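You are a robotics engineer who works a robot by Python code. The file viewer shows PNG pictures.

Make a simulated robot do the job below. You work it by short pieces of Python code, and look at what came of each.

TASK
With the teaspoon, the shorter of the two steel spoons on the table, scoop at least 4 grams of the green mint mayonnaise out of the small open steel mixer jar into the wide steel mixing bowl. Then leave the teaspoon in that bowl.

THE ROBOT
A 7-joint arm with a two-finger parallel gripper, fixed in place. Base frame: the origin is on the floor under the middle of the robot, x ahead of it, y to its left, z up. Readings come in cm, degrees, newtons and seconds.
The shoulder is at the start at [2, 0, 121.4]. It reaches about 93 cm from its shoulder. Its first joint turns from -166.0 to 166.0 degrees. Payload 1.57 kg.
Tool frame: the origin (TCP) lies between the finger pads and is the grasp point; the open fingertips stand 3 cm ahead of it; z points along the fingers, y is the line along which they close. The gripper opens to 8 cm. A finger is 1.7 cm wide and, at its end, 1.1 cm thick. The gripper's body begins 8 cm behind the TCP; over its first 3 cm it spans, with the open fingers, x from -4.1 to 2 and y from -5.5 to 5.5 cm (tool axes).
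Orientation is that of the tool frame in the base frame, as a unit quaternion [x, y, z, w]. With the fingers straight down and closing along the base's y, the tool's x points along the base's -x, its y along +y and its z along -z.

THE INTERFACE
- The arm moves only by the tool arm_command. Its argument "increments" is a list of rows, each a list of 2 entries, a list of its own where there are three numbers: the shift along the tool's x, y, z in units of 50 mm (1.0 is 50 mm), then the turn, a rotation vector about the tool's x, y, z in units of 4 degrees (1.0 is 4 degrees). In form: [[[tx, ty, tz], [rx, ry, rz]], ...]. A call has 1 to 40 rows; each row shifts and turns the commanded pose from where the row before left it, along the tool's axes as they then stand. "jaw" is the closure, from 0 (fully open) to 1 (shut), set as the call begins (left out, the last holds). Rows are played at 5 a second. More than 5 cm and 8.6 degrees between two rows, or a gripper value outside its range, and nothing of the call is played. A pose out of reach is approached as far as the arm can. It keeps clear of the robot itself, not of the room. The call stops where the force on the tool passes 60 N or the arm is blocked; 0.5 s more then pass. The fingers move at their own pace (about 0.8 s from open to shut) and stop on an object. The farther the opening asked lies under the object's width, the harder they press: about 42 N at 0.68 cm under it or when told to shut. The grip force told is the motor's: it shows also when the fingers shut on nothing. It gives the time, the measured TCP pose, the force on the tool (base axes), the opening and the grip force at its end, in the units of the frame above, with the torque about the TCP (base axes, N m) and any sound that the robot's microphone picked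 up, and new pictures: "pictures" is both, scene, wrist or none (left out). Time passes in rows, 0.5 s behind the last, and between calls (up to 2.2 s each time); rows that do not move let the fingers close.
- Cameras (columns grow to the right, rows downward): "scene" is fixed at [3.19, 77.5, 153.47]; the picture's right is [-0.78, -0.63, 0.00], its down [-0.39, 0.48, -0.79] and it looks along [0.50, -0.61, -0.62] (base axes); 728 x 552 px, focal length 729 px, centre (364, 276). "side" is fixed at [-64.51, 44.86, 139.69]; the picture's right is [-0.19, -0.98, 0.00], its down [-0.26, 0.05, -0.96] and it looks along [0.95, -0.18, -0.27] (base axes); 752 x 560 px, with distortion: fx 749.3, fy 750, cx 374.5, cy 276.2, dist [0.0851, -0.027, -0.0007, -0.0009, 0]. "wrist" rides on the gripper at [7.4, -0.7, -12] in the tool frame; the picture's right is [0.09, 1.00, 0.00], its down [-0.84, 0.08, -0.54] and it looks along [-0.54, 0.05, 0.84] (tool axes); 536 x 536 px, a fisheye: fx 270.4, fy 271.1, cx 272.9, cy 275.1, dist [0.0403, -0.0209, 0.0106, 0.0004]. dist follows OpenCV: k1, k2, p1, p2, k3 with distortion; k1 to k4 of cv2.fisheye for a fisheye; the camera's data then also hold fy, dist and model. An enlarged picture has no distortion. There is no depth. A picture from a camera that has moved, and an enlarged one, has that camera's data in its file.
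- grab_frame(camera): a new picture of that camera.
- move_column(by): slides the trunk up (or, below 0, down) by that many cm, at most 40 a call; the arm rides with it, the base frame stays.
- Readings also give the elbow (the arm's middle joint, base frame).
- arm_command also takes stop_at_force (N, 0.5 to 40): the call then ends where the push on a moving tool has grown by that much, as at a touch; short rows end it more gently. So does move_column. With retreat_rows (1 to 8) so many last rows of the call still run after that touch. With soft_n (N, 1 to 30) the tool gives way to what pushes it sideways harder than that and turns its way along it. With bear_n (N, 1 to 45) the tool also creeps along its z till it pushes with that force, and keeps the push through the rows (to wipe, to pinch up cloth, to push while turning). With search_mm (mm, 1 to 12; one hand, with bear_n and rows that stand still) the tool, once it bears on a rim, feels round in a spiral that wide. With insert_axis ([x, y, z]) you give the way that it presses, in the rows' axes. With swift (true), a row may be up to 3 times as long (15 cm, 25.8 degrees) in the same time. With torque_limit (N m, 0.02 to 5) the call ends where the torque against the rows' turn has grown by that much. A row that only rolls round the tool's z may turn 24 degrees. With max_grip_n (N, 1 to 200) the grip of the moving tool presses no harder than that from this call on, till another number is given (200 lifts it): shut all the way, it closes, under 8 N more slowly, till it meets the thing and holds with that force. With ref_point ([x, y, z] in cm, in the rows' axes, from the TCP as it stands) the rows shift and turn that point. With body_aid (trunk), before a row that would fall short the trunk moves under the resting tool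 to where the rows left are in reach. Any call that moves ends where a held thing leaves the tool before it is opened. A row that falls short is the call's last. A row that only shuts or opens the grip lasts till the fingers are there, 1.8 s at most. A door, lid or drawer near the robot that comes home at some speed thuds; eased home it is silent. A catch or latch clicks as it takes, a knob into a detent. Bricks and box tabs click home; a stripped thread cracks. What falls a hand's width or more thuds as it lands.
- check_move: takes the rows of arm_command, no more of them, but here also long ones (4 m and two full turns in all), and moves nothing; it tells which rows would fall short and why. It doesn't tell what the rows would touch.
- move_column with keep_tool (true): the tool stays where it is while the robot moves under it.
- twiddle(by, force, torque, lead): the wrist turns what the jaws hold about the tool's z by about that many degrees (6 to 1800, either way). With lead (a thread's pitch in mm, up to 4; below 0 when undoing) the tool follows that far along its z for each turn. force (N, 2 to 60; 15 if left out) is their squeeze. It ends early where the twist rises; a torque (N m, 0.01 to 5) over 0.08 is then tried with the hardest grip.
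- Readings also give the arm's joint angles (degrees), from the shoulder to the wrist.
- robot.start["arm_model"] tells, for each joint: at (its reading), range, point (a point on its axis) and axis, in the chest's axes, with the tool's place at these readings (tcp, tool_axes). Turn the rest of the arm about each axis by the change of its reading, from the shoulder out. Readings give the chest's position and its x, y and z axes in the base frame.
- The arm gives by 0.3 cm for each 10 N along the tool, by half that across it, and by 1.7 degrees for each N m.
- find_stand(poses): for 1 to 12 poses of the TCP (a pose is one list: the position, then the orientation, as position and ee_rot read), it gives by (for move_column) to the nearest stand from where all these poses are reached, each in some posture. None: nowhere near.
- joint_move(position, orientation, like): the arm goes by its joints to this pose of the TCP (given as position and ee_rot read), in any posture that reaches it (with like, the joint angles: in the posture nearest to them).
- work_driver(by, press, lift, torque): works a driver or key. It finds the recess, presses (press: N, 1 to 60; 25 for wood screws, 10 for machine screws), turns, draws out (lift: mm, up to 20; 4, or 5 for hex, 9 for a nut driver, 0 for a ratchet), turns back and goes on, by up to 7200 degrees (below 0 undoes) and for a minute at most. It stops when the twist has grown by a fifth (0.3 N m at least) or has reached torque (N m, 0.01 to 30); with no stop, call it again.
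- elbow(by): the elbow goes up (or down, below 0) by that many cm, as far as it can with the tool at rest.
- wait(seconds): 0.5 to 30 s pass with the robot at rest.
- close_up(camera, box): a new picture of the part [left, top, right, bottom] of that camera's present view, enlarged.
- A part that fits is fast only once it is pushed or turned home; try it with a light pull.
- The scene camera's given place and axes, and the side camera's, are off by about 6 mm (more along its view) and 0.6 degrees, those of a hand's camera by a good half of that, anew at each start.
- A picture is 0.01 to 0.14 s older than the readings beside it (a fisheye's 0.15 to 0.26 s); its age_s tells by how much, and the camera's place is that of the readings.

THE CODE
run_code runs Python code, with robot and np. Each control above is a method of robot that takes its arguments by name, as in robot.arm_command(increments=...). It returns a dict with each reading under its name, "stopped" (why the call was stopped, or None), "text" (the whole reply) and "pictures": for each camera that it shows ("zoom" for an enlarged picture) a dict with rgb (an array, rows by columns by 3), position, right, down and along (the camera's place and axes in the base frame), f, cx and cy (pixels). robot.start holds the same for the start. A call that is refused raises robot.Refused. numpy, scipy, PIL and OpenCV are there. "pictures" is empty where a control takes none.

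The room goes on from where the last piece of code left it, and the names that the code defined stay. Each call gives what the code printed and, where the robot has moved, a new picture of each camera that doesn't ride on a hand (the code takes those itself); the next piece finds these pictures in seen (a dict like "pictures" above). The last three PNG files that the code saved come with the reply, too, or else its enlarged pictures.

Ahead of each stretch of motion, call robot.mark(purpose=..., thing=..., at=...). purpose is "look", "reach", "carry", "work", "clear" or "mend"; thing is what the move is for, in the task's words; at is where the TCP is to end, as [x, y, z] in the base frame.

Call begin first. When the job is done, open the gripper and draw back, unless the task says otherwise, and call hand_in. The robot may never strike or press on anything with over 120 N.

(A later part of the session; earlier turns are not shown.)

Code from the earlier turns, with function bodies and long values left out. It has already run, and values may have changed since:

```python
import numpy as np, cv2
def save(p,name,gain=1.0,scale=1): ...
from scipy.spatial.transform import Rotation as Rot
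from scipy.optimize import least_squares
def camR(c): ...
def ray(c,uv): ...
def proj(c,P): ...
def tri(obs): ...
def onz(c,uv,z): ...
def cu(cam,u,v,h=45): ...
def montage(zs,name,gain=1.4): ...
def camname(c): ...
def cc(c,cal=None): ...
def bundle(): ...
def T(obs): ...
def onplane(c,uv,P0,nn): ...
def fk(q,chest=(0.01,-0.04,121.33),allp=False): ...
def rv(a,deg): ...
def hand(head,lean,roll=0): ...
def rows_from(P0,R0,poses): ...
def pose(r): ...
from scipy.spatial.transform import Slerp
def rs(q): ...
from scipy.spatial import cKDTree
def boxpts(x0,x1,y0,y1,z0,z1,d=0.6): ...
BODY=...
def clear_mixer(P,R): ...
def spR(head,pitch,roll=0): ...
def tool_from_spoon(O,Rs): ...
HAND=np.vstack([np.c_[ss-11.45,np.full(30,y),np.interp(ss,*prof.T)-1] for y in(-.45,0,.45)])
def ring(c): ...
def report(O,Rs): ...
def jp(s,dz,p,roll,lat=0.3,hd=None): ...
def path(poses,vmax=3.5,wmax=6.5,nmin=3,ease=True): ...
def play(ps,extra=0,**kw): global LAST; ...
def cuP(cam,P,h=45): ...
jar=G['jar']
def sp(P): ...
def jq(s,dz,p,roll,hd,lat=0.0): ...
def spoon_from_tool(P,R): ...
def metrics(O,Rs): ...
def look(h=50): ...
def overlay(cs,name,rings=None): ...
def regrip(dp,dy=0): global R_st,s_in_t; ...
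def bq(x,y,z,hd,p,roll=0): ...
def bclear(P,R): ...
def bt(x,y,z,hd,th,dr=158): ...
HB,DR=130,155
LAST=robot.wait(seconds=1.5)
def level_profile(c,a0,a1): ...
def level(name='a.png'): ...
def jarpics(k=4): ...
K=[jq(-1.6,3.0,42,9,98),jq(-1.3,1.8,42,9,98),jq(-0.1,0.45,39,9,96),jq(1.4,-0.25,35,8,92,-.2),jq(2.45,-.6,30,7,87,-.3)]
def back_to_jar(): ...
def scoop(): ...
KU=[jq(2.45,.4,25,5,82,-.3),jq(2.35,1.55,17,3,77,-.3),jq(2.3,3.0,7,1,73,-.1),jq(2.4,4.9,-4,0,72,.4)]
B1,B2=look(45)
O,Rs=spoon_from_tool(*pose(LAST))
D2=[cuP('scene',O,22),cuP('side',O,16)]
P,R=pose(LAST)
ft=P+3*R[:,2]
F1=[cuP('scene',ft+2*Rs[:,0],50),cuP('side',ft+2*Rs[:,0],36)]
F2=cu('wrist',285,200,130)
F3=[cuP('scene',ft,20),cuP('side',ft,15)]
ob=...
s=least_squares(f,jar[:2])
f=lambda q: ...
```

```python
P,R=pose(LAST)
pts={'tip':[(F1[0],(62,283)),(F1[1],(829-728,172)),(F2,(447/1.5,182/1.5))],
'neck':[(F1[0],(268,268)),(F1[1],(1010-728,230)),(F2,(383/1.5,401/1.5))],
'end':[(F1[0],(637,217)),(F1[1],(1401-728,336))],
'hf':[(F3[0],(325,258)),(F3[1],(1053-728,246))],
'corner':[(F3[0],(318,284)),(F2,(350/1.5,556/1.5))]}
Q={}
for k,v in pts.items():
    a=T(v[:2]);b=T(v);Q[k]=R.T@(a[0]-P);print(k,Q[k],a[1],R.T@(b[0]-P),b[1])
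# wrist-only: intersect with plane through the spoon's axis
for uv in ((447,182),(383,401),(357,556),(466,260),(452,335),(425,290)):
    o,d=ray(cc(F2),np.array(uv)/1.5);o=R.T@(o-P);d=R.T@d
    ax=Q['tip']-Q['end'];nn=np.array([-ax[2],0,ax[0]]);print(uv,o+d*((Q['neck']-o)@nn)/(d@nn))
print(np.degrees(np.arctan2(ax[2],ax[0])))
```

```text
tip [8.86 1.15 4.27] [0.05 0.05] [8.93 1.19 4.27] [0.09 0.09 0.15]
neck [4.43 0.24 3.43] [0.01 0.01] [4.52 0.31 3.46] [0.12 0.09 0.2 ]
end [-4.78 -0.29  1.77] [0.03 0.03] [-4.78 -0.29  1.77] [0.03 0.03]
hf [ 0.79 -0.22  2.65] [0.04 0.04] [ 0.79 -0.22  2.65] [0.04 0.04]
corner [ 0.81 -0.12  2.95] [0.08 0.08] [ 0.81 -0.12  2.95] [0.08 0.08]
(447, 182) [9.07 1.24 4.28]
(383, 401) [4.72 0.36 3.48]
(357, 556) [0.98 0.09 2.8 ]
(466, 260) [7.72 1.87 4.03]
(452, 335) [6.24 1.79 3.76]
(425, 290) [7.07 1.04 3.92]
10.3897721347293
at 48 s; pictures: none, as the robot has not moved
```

```python
jar=np.array([63.97,32.07,jar[2],jar[3]]);JT=cKDTree(ring(jar))
a_,b_=np.radians([10.4,9.5])
X_=np.array([np.cos(a_)*np.cos(b_),np.sin(b_),np.sin(a_)*np.cos(b_)]);Z_=np.array([np.cos(a_)*np.sin(b_),-np.cos(b_),np.sin(a_)*np.sin(b_)])
R_st=np.c_[X_,np.cross(Z_,X_),Z_];s_in_t=np.array([8.95,1.25,4.29])-2.4*X_+0.13*Z_
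print((HAND[30:60:4]@R_st.T+s_in_t))
FING=np.vstack([boxpts(-.85,.85,-1.18,1.18,0.2,3,0.2),boxpts(-.9,.9,-1.5,1.5,-8,0.2,0.25)]);FT=FING[(FING[:,2]>-4)&(FING[:,1]>0.5)]
HS=-30
for roll in (0,-10,-20,-30):
  for p in (38,34,30,26,20,10,-4):
    best=None
    for lat in (0,.5,1.0):
        s=3.2
        while metrics(*jq(s,0,p,roll,HS,lat))[1]>4.3: s-=.05
        dz=6.5
        while metrics(*jq(s,dz-.1,p,roll,HS,lat))[0]>0.5 and dz>-4: dz-=.1
        if best is None or dz<best[1]-.01: best=(s,dz,lat)
    print(roll,p,np.array(best),report(*jq(best[0],best[1],p,roll,HS,best[2])))
overlay(F1,'a.png')
```

```text
[[-4.62 -0.23  1.8 ]
 [-3.42  0.02  2.02]
 [-2.2   0.12  2.24]
 [-0.97  0.16  2.47]
 [ 0.27  0.14  2.7 ]
 [ 1.51  0.14  2.92]
 [ 2.76  0.1   3.15]
 [ 3.97  0.27  3.38]]
0 38 [2.25 0.1  1.  ] reach 50.8 mixer 4.9 handle-rim 2.30 fing-rim 0.51 fing-mayo 2.43 bowl r 4.25 top 1.73 low -1.53
0 34 [2.3 0.6 0.5] reach 50.3 mixer 5.0 handle-rim 2.32 fing-rim 0.53 fing-mayo 2.51 bowl r 4.27 top 2.10 low -0.90
0 30 [2.25 1.1  0.  ] reach 49.8 mixer 5.2 handle-rim 2.28 fing-rim 0.55 fing-mayo 2.58 bowl r 4.29 top 2.46 low -0.30
0 26 [2.1 1.5 0.5] reach 50.0 mixer 5.5 handle-rim 2.08 fing-rim 0.52 fing-mayo 2.55 bowl r 4.26 top 2.72 low 0.20
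0 20 [2.05 2.2  0.  ] reach 49.6 mixer 5.8 handle-rim 2.02 fing-rim 0.53 fing-mayo 2.59 bowl r 4.30 top 3.19 low 1.00
0 10 [1.9 3.4 0. ] reach 49.7 mixer 6.5 handle-rim 1.95 fing-rim 0.59 fing-mayo 2.68 bowl r 4.29 top 3.98 low 2.37
0 -4 [1.8 5.  0. ] reach 50.2 mixer 6.6 handle-rim 1.75 fing-rim 0.54 fing-mayo 2.02 bowl r 4.26 top 5.01 low 4.00
-10 38 [2.45 0.9  0.  ] reach 51.3 mixer 4.7 handle-rim 3.02 fing-rim 0.58 fing-mayo 2.04 bowl r 4.29 top 2.52 low -0.72
-10 34 [2.3 1.3 0. ] reach 51.2 mixer 5.0 handle-rim 2.83 fing-rim 0.58 fing-mayo 1.94 bowl r 4.25 top 2.80 low -0.20
-10 30 [2.25 1.7  0.  ] reach 51.2 mixer 5.2 handle-rim 2.70 fing-rim 0.56 fing-mayo 1.83 bowl r 4.30 top 3.06 low 0.30
-10 26 [2.15 2.1  0.  ] reach 51.2 mixer 5.5 handle-rim 2.56 fing-rim 0.54 fing-mayo 1.70 bowl r 4.29 top 3.33 low 0.80
-10 20 [2.  2.8 0. ] reach 51.3 mixer 5.9 handle-rim 2.49 fing-rim 0.59 fing-mayo 1.60 bowl r 4.25 top 3.81 low 1.60
-10 10 [1.9 4.  0. ] reach 51.6 mixer 6.5 handle-rim 2.46 fing-rim 0.68 fing-mayo 1.46 bowl r 4.29 top 4.63 low 2.96
-10 -4 [1.8 6.  0. ] reach 52.3 mixer 6.6 handle-rim 2.65 fing-rim 1.03 fing-mayo 1.27 bowl r 4.26 top 6.26 low 5.02
-20 38 [2.4 1.9 0. ] reach 53.1 mixer 4.7 handle-rim 3.56 fing-rim 0.91 fing-mayo 1.12 bowl r 4.27 top 3.52 low 0.28
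-20 34 [2.3 2.3 0. ] reach 53.1 mixer 5.0 handle-rim 3.47 fing-rim 0.92 fing-mayo 1.04 bowl r 4.27 top 3.80 low 0.80
-20 30 [2.2 2.8 0. ] reach 53.1 mixer 5.2 handle-rim 3.48 fing-rim 1.03 fing-mayo 1.04 bowl r 4.27 top 4.17 low 1.41
-20 26 [2.1 3.2 0. ] reach 53.2 mixer 5.5 handle-rim 3.40 fing-rim 1.03 fing-mayo 0.94 bowl r 4.25 top 4.45 low 1.90
-20 20 [2.  3.9 0. ] reach 53.4 mixer 5.9 handle-rim 3.41 fing-rim 1.08 fing-mayo 0.88 bowl r 4.26 top 4.96 low 2.71
-20 10 [1.9 5.1 0. ] reach 53.9 mixer 6.5 handle-rim 3.46 fing-rim 1.12 fing-mayo 0.80 bowl r 4.29 top 5.85 low 4.03
-20 -4 [1.8 6.5 0. ] reach 55.2 mixer 6.6 handle-rim 3.12 fing-rim 0.80 fing-mayo 0.17 bowl r 4.26 top 7.01 low 5.54
-30 38 [2.35 3.1  0.  ] reach 55.3 mixer 4.7 handle-rim 4.18 fing-rim 1.35 fing-mayo 0.41 bowl r 4.27 top 4.70 low 1.50
-30 34 [2.25 3.5  0.  ] reach 55.4 mixer 5.0 handle-rim 4.19 fing-rim 1.38 fing-mayo 0.37 bowl r 4.26 top 5.00 low 2.00
-30 30 [2.2 3.9 0. ] reach 55.5 mixer 5.2 handle-rim 4.20 fing-rim 1.37 fing-mayo 0.32 bowl r 4.30 top 5.30 low 2.50
-30 26 [2.1 4.3 0. ] reach 55.6 mixer 5.4 handle-rim 4.19 fing-rim 1.37 fing-mayo 0.26 bowl r 4.28 top 5.59 low 2.99
-30 20 [2. 5. 0.] reach 55.9 mixer 5.6 handle-rim 4.29 fing-rim 1.41 fing-mayo 0.25 bowl r 4.28 top 6.14 low 3.80
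-30 10 [1.9 6.1 0. ] reach 56.7 mixer 5.8 handle-rim 4.34 fing-rim 1.31 fing-mayo 0.17 bowl r 4.30 top 7.00 low 5.01
-30 -4 [1.8 6.5 0. ] reach 58.8 mixer 6.0 handle-rim 3.15 fing-rim 0.12 fing-mayo -1.24 bowl r 4.26 top 7.25 low 5.48
a.png offsets [   0  728 1480]
at 48 s; pictures: a.png
```

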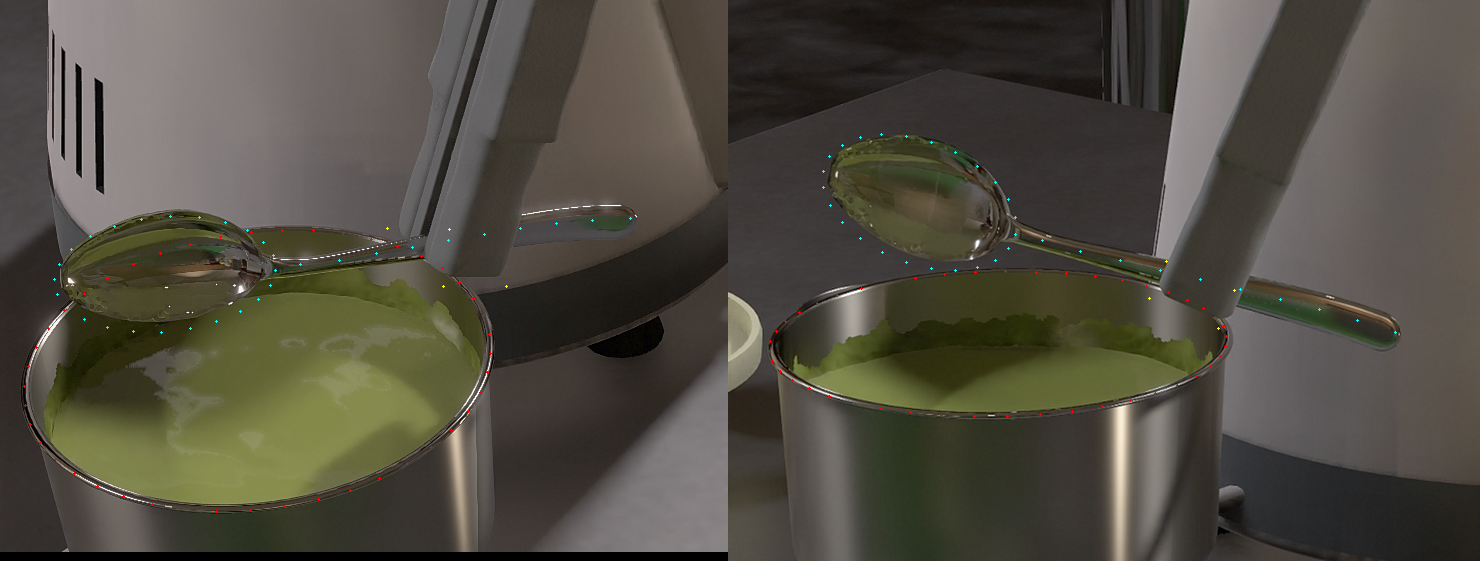

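```python
for roll in (10,20,30):
  for p in (38,34,30,26,20,10):
    best=None
    for lat in (0,.5,1.0,1.5):
        s=3.2
        while metrics(*jq(s,0,p,roll,HS,lat))[1]>4.35: s-=.05
        dz=6.5
        while metrics(*jq(s,dz-.1,p,roll,HS,lat))[0]>0.5 and dz>-4: dz-=.1
        if best is None or dz<best[1]-.01: best=(s,dz,lat)
    print(roll,p,np.array(best),report(*jq(best[0],best[1],p,roll,HS,best[2])))
```

```text
10 38 [ 2.5 -0.6  0.5] reach 50.2 mixer 4.7 handle-rim 1.64 fing-rim 0.59 fing-mayo 1.72 bowl r 4.34 top 1.02 low -2.22
10 34 [ 2.4 -0.1  0.5] reach 49.9 mixer 5.0 handle-rim 1.52 fing-rim 0.58 fing-mayo 1.85 bowl r 4.35 top 1.40 low -1.60
10 30 [2.3 0.5 0. ] reach 49.2 mixer 5.1 handle-rim 1.58 fing-rim 0.57 fing-mayo 2.07 bowl r 4.35 top 1.86 low -0.90
10 26 [2.2 1.  0. ] reach 49.0 mixer 5.4 handle-rim 1.52 fing-rim 0.51 fing-mayo 2.17 bowl r 4.34 top 2.23 low -0.30
10 20 [2.05 1.8  0.  ] reach 48.7 mixer 5.9 handle-rim 1.52 fing-rim 0.51 fing-mayo 2.38 bowl r 4.30 top 2.81 low 0.60
10 10 [1.95 3.1  0.  ] reach 48.4 mixer 6.5 handle-rim 1.56 fing-rim 0.55 fing-mayo 2.63 bowl r 4.34 top 3.73 low 2.06
20 38 [ 2.45 -1.1   0.  ] reach 50.3 mixer 4.8 handle-rim 0.90 fing-rim 0.59 fing-mayo 1.08 bowl r 4.32 top 0.52 low -2.72
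20 34 [2.35 0.1  0.  ] reach 49.7 mixer 5.1 handle-rim 1.45 fing-rim 0.56 fing-mayo 1.93 bowl r 4.32 top 1.60 low -1.40
20 30 [2.25 0.7  0.  ] reach 49.3 mixer 5.4 handle-rim 1.50 fing-rim 0.55 fing-mayo 2.16 bowl r 4.32 top 2.07 low -0.69
20 26 [2.15 1.2  0.  ] reach 48.9 mixer 5.7 handle-rim 1.48 fing-rim 0.54 fing-mayo 2.29 bowl r 4.30 top 2.45 low -0.10
20 20 [2.05 2.   0.  ] reach 48.4 mixer 6.2 handle-rim 1.54 fing-rim 0.59 fing-mayo 2.52 bowl r 4.31 top 3.06 low 0.81
20 10 [1.95 3.1  0.5 ] reach 48.3 mixer 6.6 handle-rim 1.46 fing-rim 0.50 fing-mayo 2.56 bowl r 4.35 top 3.85 low 2.03
30 38 [ 2.4 -0.1  0. ] reach 51.4 mixer 5.2 handle-rim 1.30 fing-rim 0.53 fing-mayo 1.88 bowl r 4.32 top 1.50 low -1.70
30 34 [2.3 0.5 0. ] reach 50.9 mixer 5.4 handle-rim 1.41 fing-rim 0.56 fing-mayo 2.15 bowl r 4.31 top 2.00 low -1.00
30 30 [2.25 1.   0.  ] reach 50.4 mixer 5.7 handle-rim 1.45 fing-rim 0.59 fing-mayo 2.31 bowl r 4.35 top 2.40 low -0.40
30 26 [2.15 1.4  0.  ] reach 49.9 mixer 6.0 handle-rim 1.40 fing-rim 0.52 fing-mayo 2.37 bowl r 4.33 top 2.69 low 0.09
30 20 [2.05 2.1  0.  ] reach 49.2 mixer 6.4 handle-rim 1.43 fing-rim 0.55 fing-mayo 2.54 bowl r 4.33 top 3.24 low 0.90
30 10 [1.95 3.2  0.  ] reach 48.4 mixer 7.0 handle-rim 1.44 fing-rim 0.55 fing-mayo 2.61 bowl r 4.34 top 4.10 low 2.11
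at 48 s; pictures: none, as the robot has not moved
```

```python
HS=-32
K=[jq(0.0,3.0,42,15,HS,.2),jq(0.5,1.7,42,15,HS,.2),jq(1.6,0.35,39,15,HS,.2),jq(2.42,-.3,36,14,HS,.2)]
KU=[jq(2.3,.6,31,13,HS,.2),jq(2.15,1.6,24,11,HS,.2),jq(2.0,3.2,12,8,HS,.2),jq(1.9,5.3,-2,5,HS,.2)]
P,R=pose(LAST);P1,R1=tool_from_spoon(*K[0])
sl=Slerp([0,1],Rot.from_matrix([R,R1]));print('turn',np.degrees((Rot.from_matrix(R.T@R1)).magnitude()))
O0,_=spoon_from_tool(P,R);O1=K[0][0]
def mid(t,tr,off):
    Rm=sl(tr).as_matrix();O=O0+(O1-O0)*t+np.array(off);return O-Rm@s_in_t,Rm
TR=[(P,R),mid(.2,.17,[-1,.5,2.8]),mid(.5,.55,[-2,1,4.2]),mid(.9,.9,[-.5,.3,3.2]),(P1,R1)]
psT=path(TR,vmax=3,wmax=7.3)
cl=np.array([bclear(*p) for p in psT]);print(len(psT));print(cl.T)
SC=[tool_from_spoon(*k) for k in K[1:]+KU]
for k in K+KU: print(report(*k),'body low',(BODY@tool_from_spoon(*k)[1].T+tool_from_spoon(*k)[0])[:,2].min().round(1))
print(robot.check_move(increments=rows_from(P,R,psT+SC))['text'])
for hd,dr in((-10,30),(0,45),(-15,50)):
    CAR=[(np.array([60,36,103]),spR(-27,-2,6)),bt(6.5,-4.2,103.5,hd-5,5,dr),bt(1.5,-1,102,hd,15,dr),bt(0,0,99,hd,46,dr),bt(0,0,97.5,hd,66,dr),bt(0,0,96.5,hd,85,dr)]
    pc=[tool_from_spoon(*k) for k in CAR];print(np.array([bclear(*p) for p in pc]).T)
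    print(hd,dr,robot.check_move(increments=rows_from(P,R,psT+SC+pc))['text'])
```

```text
turn 142.94918999806984
25
[[ 15.07  14.95  14.74  14.45  14.15  13.68  12.92  11.86  10.54   9.32
    8.29   7.52   7.06   6.93   7.06   7.38   7.85   8.41   9.04   9.68
   10.13   9.97   9.77   9.67   9.65]
 [  1.31   1.48   1.78   2.2    2.74   3.25   3.72   4.2    4.68   5.13
    5.5    5.64   5.64   5.65   5.63   5.6    5.55   5.46   5.3    5.05
    4.62   3.93   3.61   3.57   3.57]
 [  4.1    4.42   4.91   5.47   5.97   6.46   7.05   7.79   8.35   8.44
    7.83   7.27   6.78   6.41   6.28   6.42   6.78   6.99   7.15   7.53
    7.95   7.75   7.62   7.61   7.63]
 [ 98.44  98.69  99.11  99.65 100.26 100.79 101.19 101.51 101.75 101.92
  102.   102.01 101.92 101.77 101.59 101.35 101.07 100.72 100.29  99.79
   99.1   97.81  96.67  95.99  95.77]]
reach 47.6 mixer 7.6 handle-rim 3.89 fing-rim 3.53 fing-mayo 5.62 bowl r 1.99 top 4.74 low 1.26 body low 100.7
reach 48.2 mixer 7.0 handle-rim 3.03 fing-rim 2.28 fing-mayo 4.32 bowl r 2.24 top 3.44 low -0.04 body low 99.4
reach 49.1 mixer 6.0 handle-rim 2.09 fing-rim 1.16 fing-mayo 2.70 bowl r 3.41 top 2.00 low -1.30 body low 98.1
reach 49.6 mixer 5.3 handle-rim 1.54 fing-rim 0.67 fing-mayo 1.79 bowl r 4.31 top 1.26 low -1.86 body low 97.1
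reach 49.0 mixer 5.6 handle-rim 1.72 fing-rim 0.73 fing-mayo 2.24 bowl r 4.32 top 2.00 low -0.82 body low 97.2
reach 48.6 mixer 6.1 handle-rim 1.81 fing-rim 0.81 fing-mayo 2.57 bowl r 4.32 top 2.76 low 0.35 body low 96.9
reach 48.4 mixer 6.8 handle-rim 1.93 fing-rim 0.92 fing-mayo 2.98 bowl r 4.36 top 3.89 low 2.13 body low 96.5
reach 48.8 mixer 7.0 handle-rim 2.25 fing-rim 1.23 fing-mayo 3.13 bowl r 4.36 top 5.45 low 4.30 body low 95.1
every row is in reach
[[  4.68   3.65   4.59   5.74   6.44   6.79]
 [  5.41  12.46  17.18  17.25  15.49  13.15]
 [ 13.29  22.11  26.29  25.98  23.66  21.62]
 [102.01 102.5  101.    97.49  95.58  94.4 ]]
-10 30 every row is in reach
[[  4.68   4.65   4.87   5.45   5.89   6.16]
 [  5.41  12.59  15.04  15.69  14.73  13.64]
 [ 13.29  18.96  23.29  23.96  22.94  22.21]
 [102.01 102.5  101.01  97.54  95.65  94.47]]
0 45 every row is in reach
[[  4.68   3.06   4.53   3.59   3.32   3.23]
 [  5.41  12.47  17.18  18.27  18.18  18.21]
 [ 13.29  23.48  27.91  29.16  28.4   28.12]
 [102.01 102.5  101.03  97.77  95.95  94.81]]
-15 50 every row is in reach
at 48 s; pictures: scene, side
```

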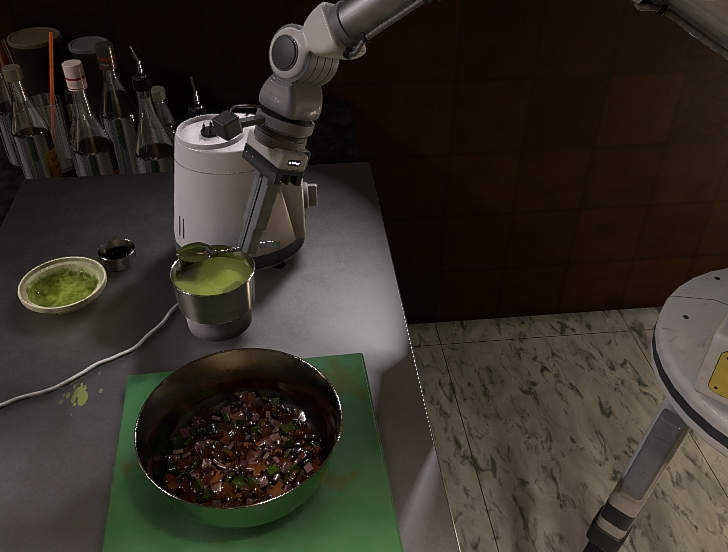

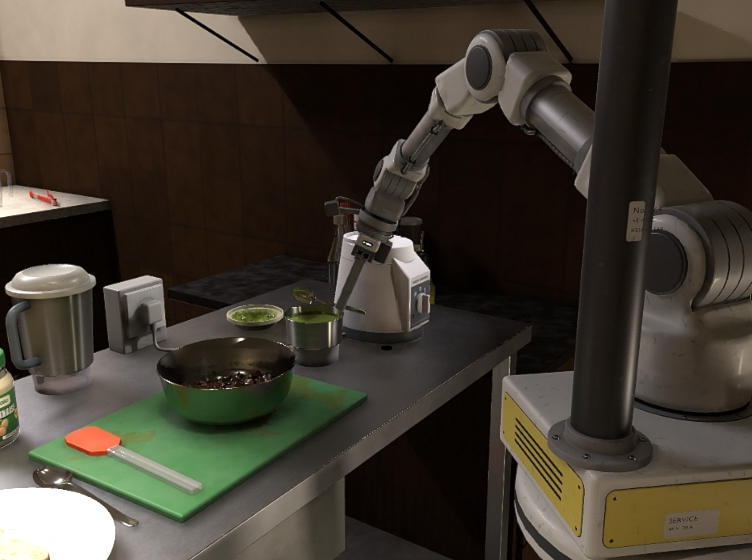

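```python
REF=cu('wrist',285,190,100)
rr_=np.array(rows_from(*pose(LAST),psT));print((np.linalg.norm(rr_[:,0],axis=1)*5).max(),(np.linalg.norm(rr_[:,1],axis=1)*4).max())
robot.mark(purpose='mend',thing='teaspoon',at=[float(x) for x in psT[-1][0]])
r=play(psT)
B1,B2=look(50);overlay(B1,'a.png')
```

```text
0.9680851724945079 7.1474594999035075
t: 53.4
position: [58.51, 34.22, 102.68]
ee_rot: [0.67, -0.476, 0.058, -0.567]
force: [-0.8, 0.1, -0.5]
wrist_torque: [-0.01, 0.03, -0.01]
gripper_width: 0.16
grip_force: 25.5
joint angles: [-1.1, 56.7, 28.1, 105.9, 151.4, 40.2, 107.8]
elbow: [33.66, 2.4, 138.36]
joints allow a turn about the tool's z of: [100.0, -360.0]
trunk travel left (down, up): [-39.4, 8.6]
chest position: [-0.1, 0.1, 121.15]
chest axes: [[1.0, 0.0, 0.0], [0.0, 1.0, -0.0001], [0.0, 0.0001, 1.0]]
err [-0.01  0.1   0.15] [-0.17  0.02  0.15]
a.png offsets [   0  728 1480]
b.png offsets [   0  536 1072 1608]
a.png offsets [   0  728 1480]
at 54 s; pictures: scene, side, b.png, a.png
```

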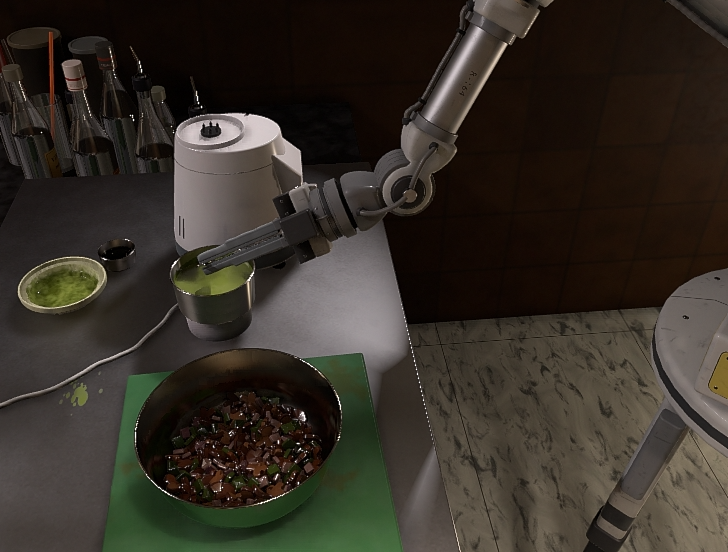

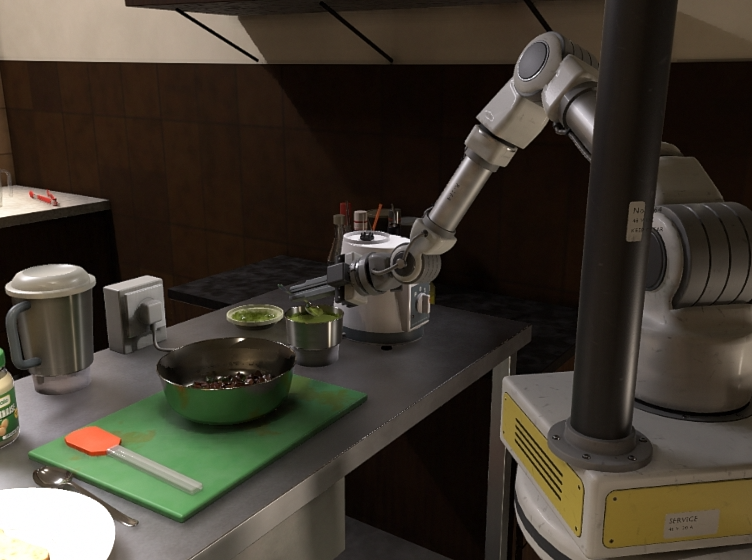

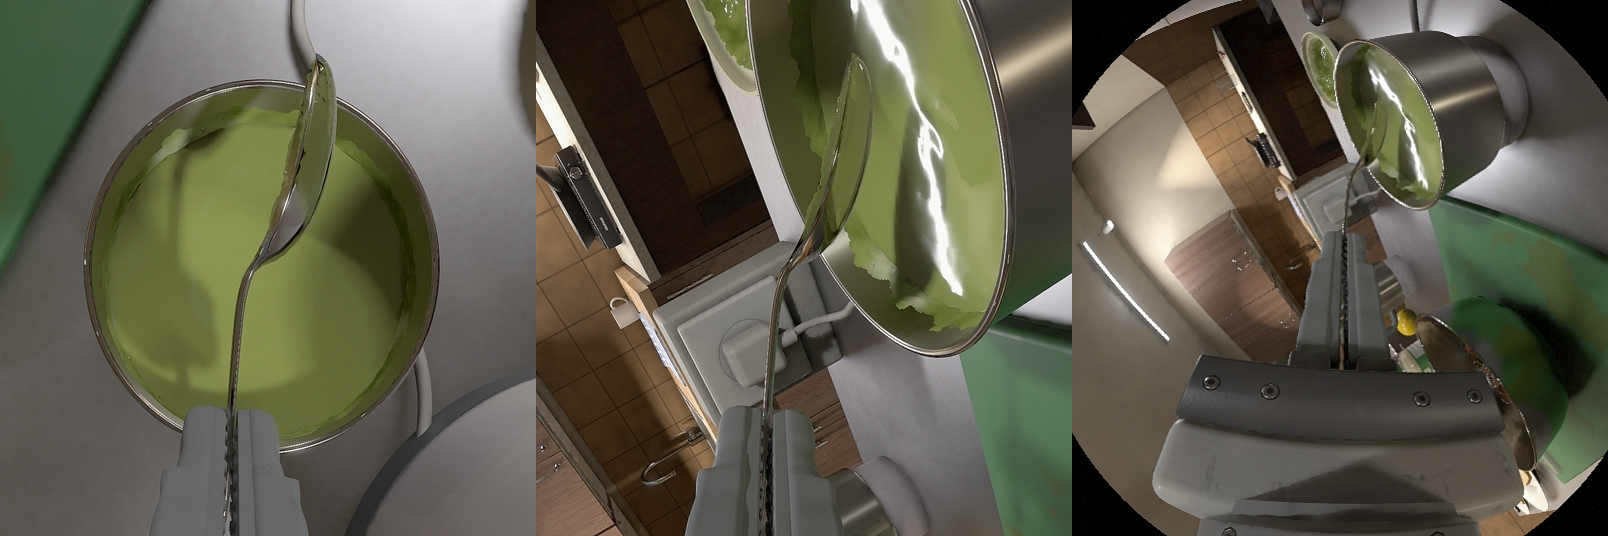

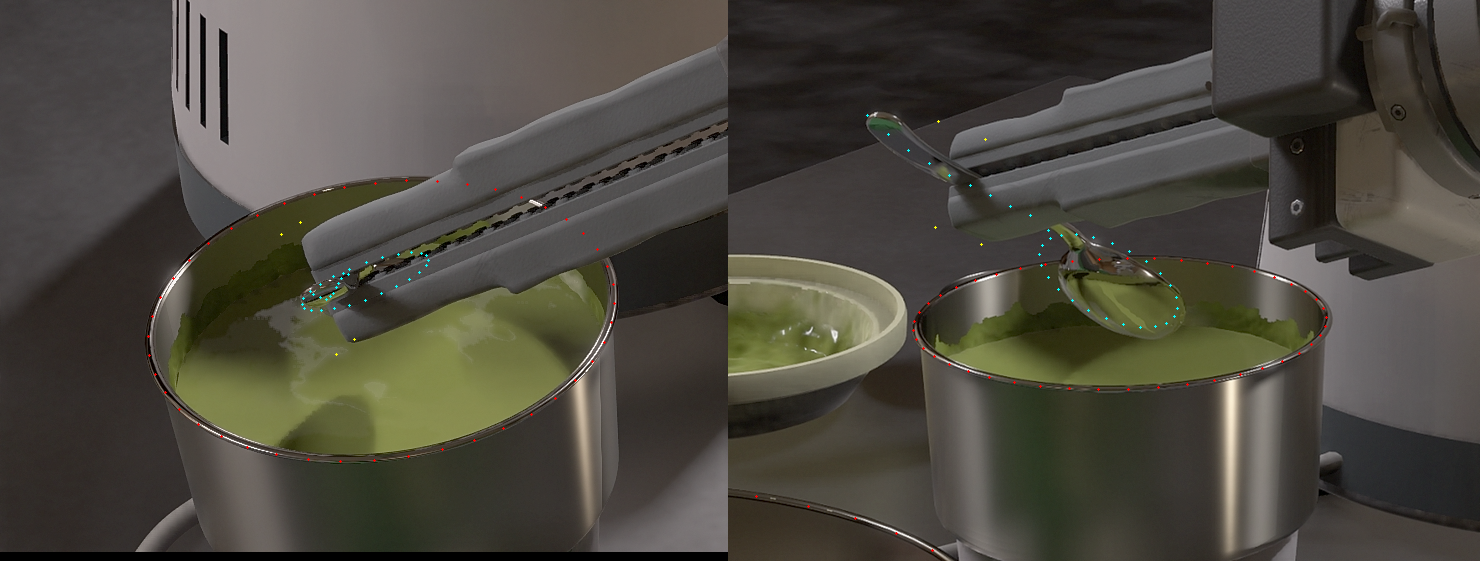

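```python
J2=jarpics()
K[3]=jq(2.3,-.3,36.5,14,HS,.25)
ps=path([pose(LAST)]+[tool_from_spoon(*k) for k in K[1:]],vmax=0.55,wmax=3)
print(np.array([metrics(*spoon_from_tool(*p)) for p in ps]).T)
robot.mark(purpose='work',thing='green mint mayonnaise',at=[float(x) for x in ps[-1][0]])
r=play(ps,extra=2,stop_at_force=2.2)
print(report(*spoon_from_tool(*pose(LAST))))
B1,B2=look(50);overlay(B1,'a.png')
```

```text
[[ 3.57  3.24  2.78  2.34  1.96  1.67  1.39  1.1   0.82  0.64  0.61]
 [ 2.06  1.96  2.01  2.21  2.45  2.77  3.13  3.48  3.84  4.09  4.18]
 [ 1.3   0.97  0.5   0.03 -0.39 -0.74 -1.06 -1.37 -1.65 -1.82 -1.88]
 [47.7  47.82 48.01 48.2  48.42 48.65 48.88 49.11 49.33 49.49 49.54]]
t: 56.8
position: [60.17, 32.88, 98.71]
ee_rot: [0.679, -0.443, 0.09, -0.578]
force: [-0.2, -0.3, -1.3]
mean force: [-0.07, 0.06, -0.52]
wrist_torque: [-0.02, 0.03, -0.01]
gripper_width: 0.16
grip_force: 24.8
joint angles: [-1.3, 63.2, 25.3, 101.7, 147.4, 44.9, 103.8]
elbow: [35.63, 2.14, 134.51]
joints allow a turn about the tool's z of: [120.0, -340.0]
trunk travel left (down, up): [-39.4, 8.6]
chest position: [-0.1, 0.09, 121.15]
chest axes: [[1.0, 0.0, 0.0], [0.0, 1.0, 0.0], [0.0, 0.0, 1.0]]
err [ 0.14 -0.09  0.06] [ 0.11 -0.08 -0.21]
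reach 49.6 mixer 5.3 handle-rim 1.67 fing-rim 0.78 fing-mayo 1.90 bowl r 4.35 top 1.34 low -1.82
a.png offsets [   0  728 1480]
b.png offsets [   0  536 1072 1608]
a.png offsets [   0  728 1480]
at 57 s; pictures: scene, side, b.png, a.png
```

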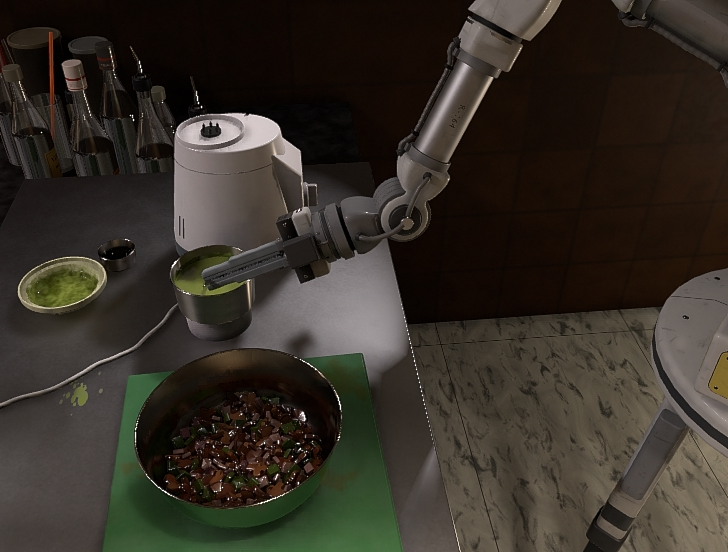

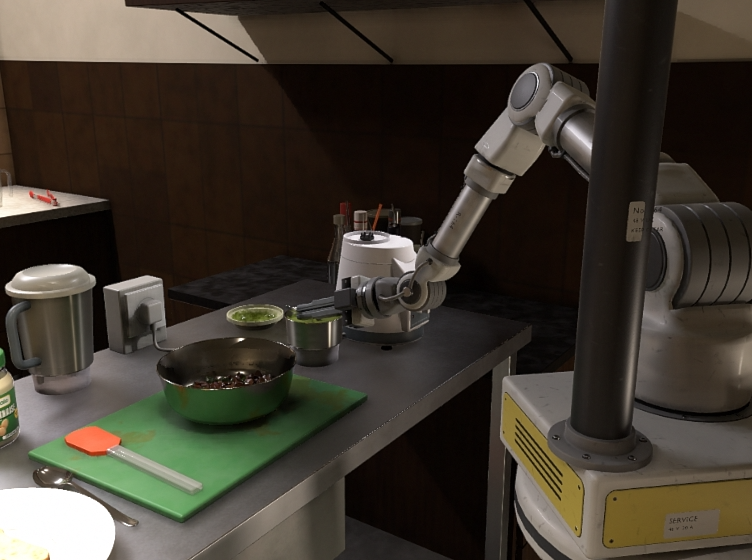

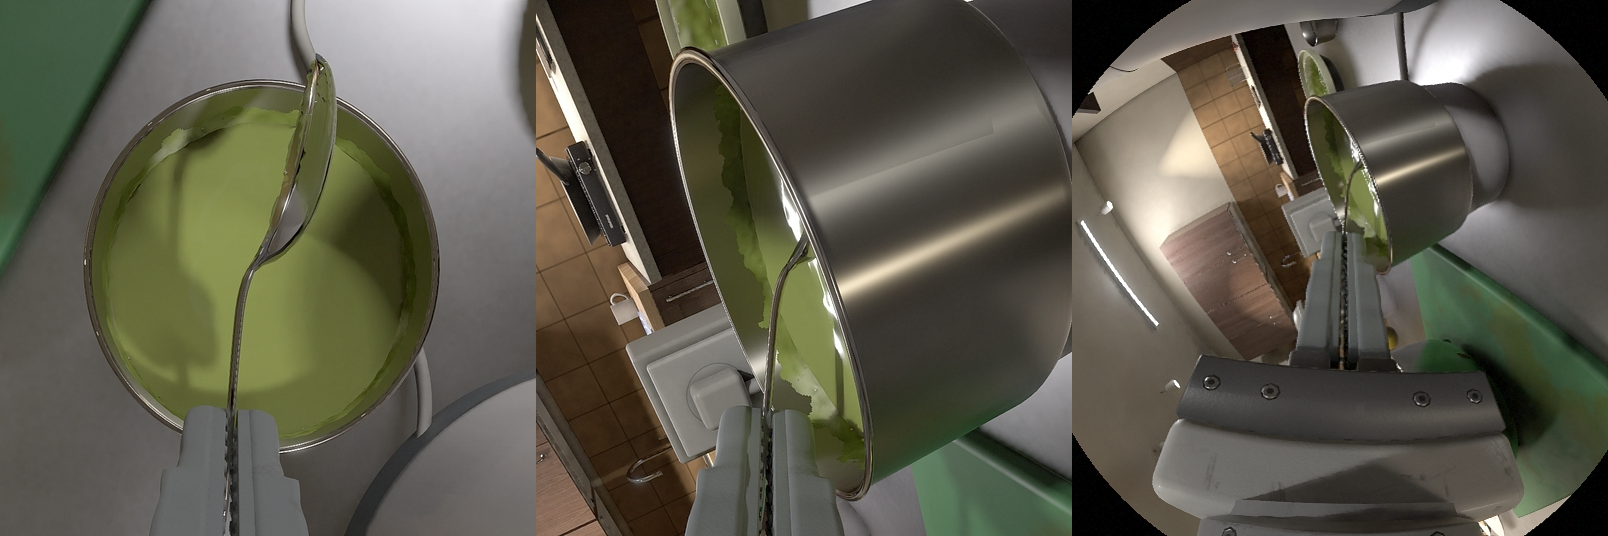

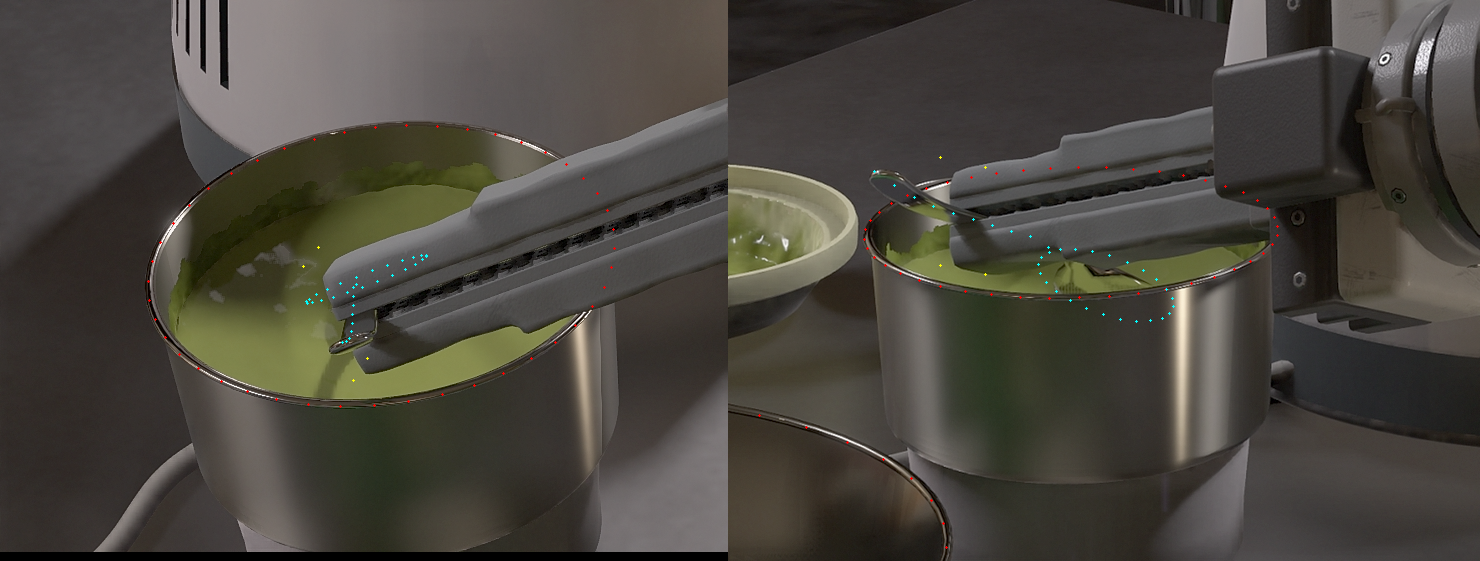

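```python
KU=[jq(2.25,.65,31,13,HS,.25),jq(2.1,1.65,24,11,HS,.25),jq(1.95,3.25,12,8,HS,.25),jq(1.8,5.4,-2,5,HS,.25)]
ps=path([pose(LAST)]+[tool_from_spoon(*k) for k in KU],vmax=1.0,wmax=4.5)
print(np.array([metrics(*spoon_from_tool(*p)) for p in ps]).T)
robot.mark(purpose='work',thing='green mint mayonnaise',at=[float(x) for x in ps[-1][0]])
r=play(ps,stop_at_force=3)
print(report(*spoon_from_tool(*pose(LAST))))
B1,B2=look(45)
O,Rs=spoon_from_tool(*pose(LAST))
D2=[cuP('scene',O,22),cuP('side',O,16),cuP('wrist',O,45)];save(np.hstack([D2[0]['rgb'][:536,120:620],D2[1]['rgb'][:536,130:630],D2[2]['rgb']]),'c.png',1.4)
for c in D2: print('px per cm',c['f']/((O-c['position'])@c['along']))
```

```text
[[ 0.75  0.74  0.79  0.85  0.87  0.92  0.99  1.09  1.22  1.32  1.35]
 [ 4.32  4.28  4.26  4.27  4.29  4.3   4.32  4.32  4.3   4.27  4.26]
 [-1.61 -1.03 -0.29  0.42  1.05  1.7   2.37  3.09  3.76  4.24  4.4 ]
 [49.47 49.17 48.81 48.58 48.44 48.39 48.43 48.51 48.63 48.74 48.79]]
t: 59.8
position: [58.18, 32.73, 99.31]
ee_rot: [0.698, -0.187, 0.313, -0.616]
force: [-0.1, 0.4, -0.5]
wrist_torque: [-0.03, 0.01, 0.02]
gripper_width: 0.16
grip_force: 25.2
joint angles: [-8.5, 67.5, 15.4, 103.0, 146.4, 71.0, 71.8]
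elbow: [36.06, 5.92, 132.15]
joints allow a turn about the tool's z of: [180.0, -270.0]
trunk travel left (down, up): [-39.4, 8.6]
chest position: [0.02, 0.06, 121.48]
chest axes: [[1.0, 0.0, -0.0001], [0.0, 1.0, 0.0], [0.0001, 0.0, 1.0]]
err [ 0.09 -0.18 -0.1 ] [ 0.39 -0.    0.26]
reach 48.9 mixer 6.9 handle-rim 2.26 fing-rim 1.25 fing-mayo 3.14 bowl r 4.42 top 5.44 low 4.30
a.png offsets [   0  728 1480]
b.png offsets [   0  536 1072 1608]
px per cm 98.95574220534199
px per cm 86.92038167072589
px per cm 86.63011267123115
at 61 s; pictures: scene, side, a.png, b.png, c.png
```

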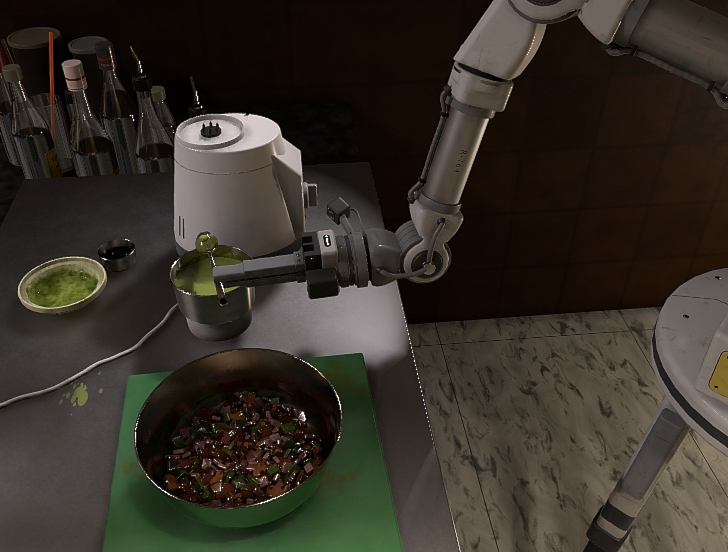

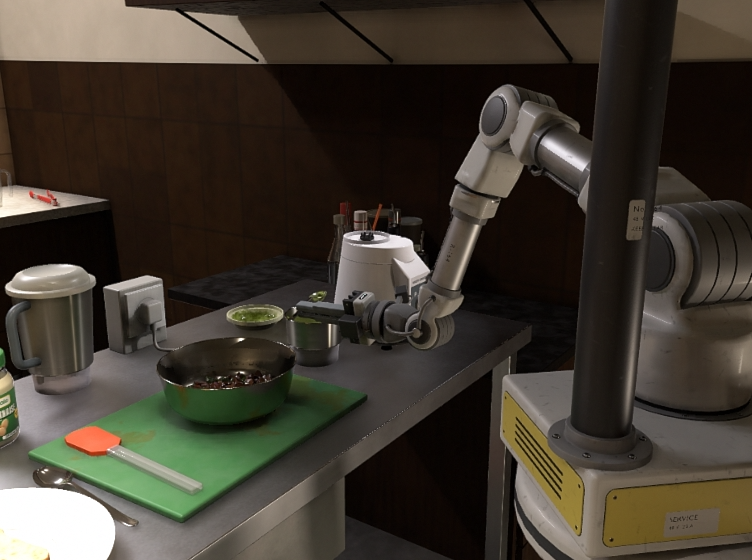

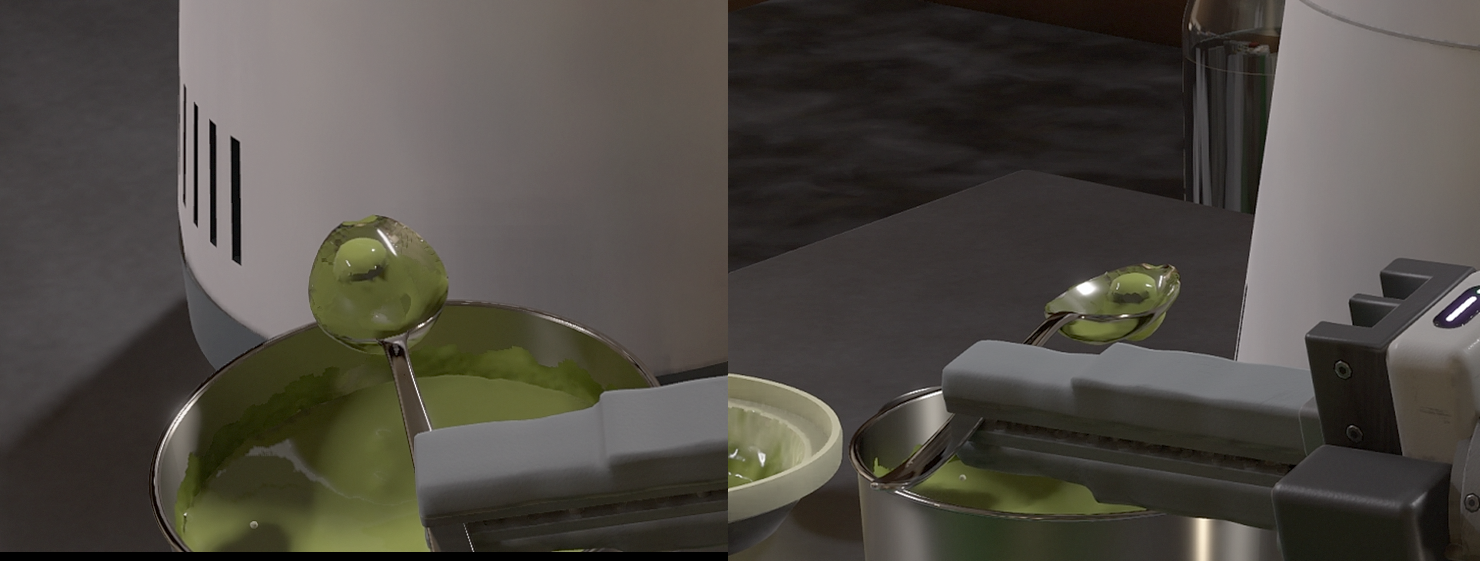

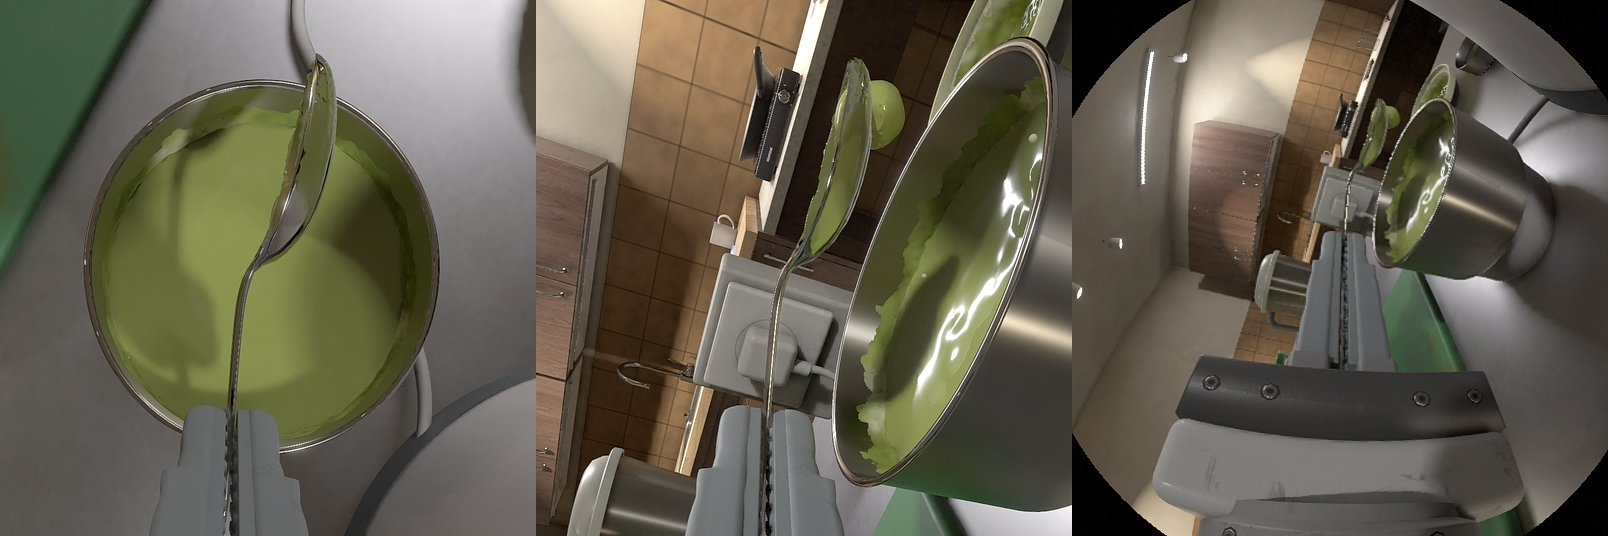

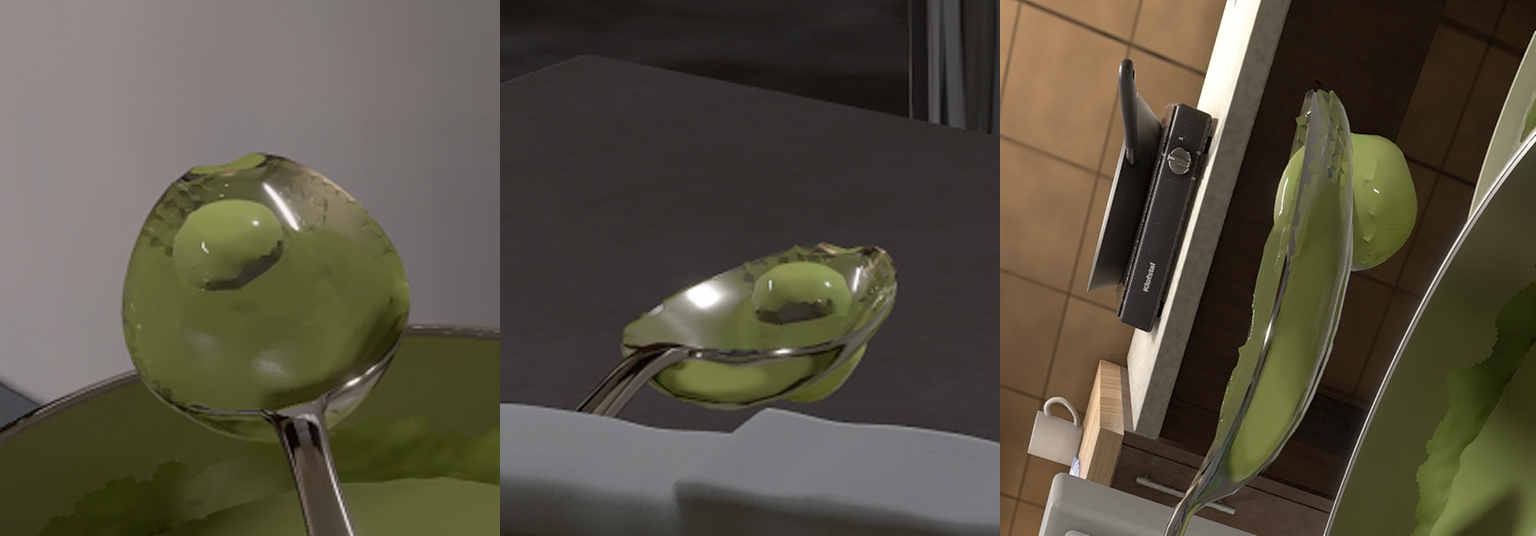

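```python
D3=cuP('wrist',O,45);save(np.hstack([D2[2]['rgb'],D3['rgb']]),'c.png',1.4)
HB,DR=-10,25
def carry_path():
    CAR=[(np.array([62,34.5,102.6]),spR(-28,-2,7)),bt(8,-4.2,103.2,HB-6,8,60),bt(2.5,-1,101.5,HB,18,40),bt(0.5,0,98.3,HB,48,DR),bt(0,0,96.5,HB,85,DR)]
    return path([pose(LAST)]+[tool_from_spoon(*k) for k in CAR],vmax=2.8,wmax=6.8)
ps=carry_path();cl=np.array([bclear(*p) for p in ps]);print(len(ps));print(cl.T)
print(robot.check_move(increments=rows_from(*pose(LAST),ps))['text'])
rr_=np.array(rows_from(*pose(LAST),ps));print((np.linalg.norm(rr_[:,0],axis=1)*5).max(),(np.linalg.norm(rr_[:,1],axis=1)*4).max())
print(np.array([p-22.5*R[:,2] for p,R in ps[::3]]))
```

```text
24
[[  6.19   5.7    5.09   4.64   4.41   4.28   3.73   3.23   3.18   3.88
    4.57   4.76   5.1    5.57   5.91   5.93   6.03   6.29   6.56   6.82
    7.06   7.23   7.34   7.37]
 [  1.48   2.23   3.43   4.98   5.21   5.67   6.95   8.78  10.97  13.56
   15.95  16.36  16.25  16.21  16.2   16.16  15.85  15.25  14.5   13.73
   13.11  12.66  12.39  12.3 ]
 [  7.08   7.66   8.7   10.29  12.27  14.41  16.47  18.6   20.71  23.13
   25.26  25.53  25.6   25.53  25.26  24.97  24.55  23.95  23.19  22.4
   21.74  21.27  20.98  20.89]
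 [ 98.99  99.55 100.46 101.4  101.75 101.98 102.14 102.23 102.22 101.78
  100.8   99.95  99.12  98.3   97.49  96.7   96.03  95.45  94.98  94.65
   94.47  94.38  94.35  94.34]]
every row is in reach
3.1581949235031814 7.004265874176274
[[ 43.03  16.11 100.56]
 [ 40.99  17.59 103.79]
 [ 36.7   20.37 104.69]
 [ 32.13  23.01 105.7 ]
 [ 31.6   25.32 110.05]
 [ 33.98  27.42 114.32]
 [ 39.02  30.13 117.69]
 [ 44.26  32.48 119.34]]
at 63 s; pictures: scene, side, c.png
```

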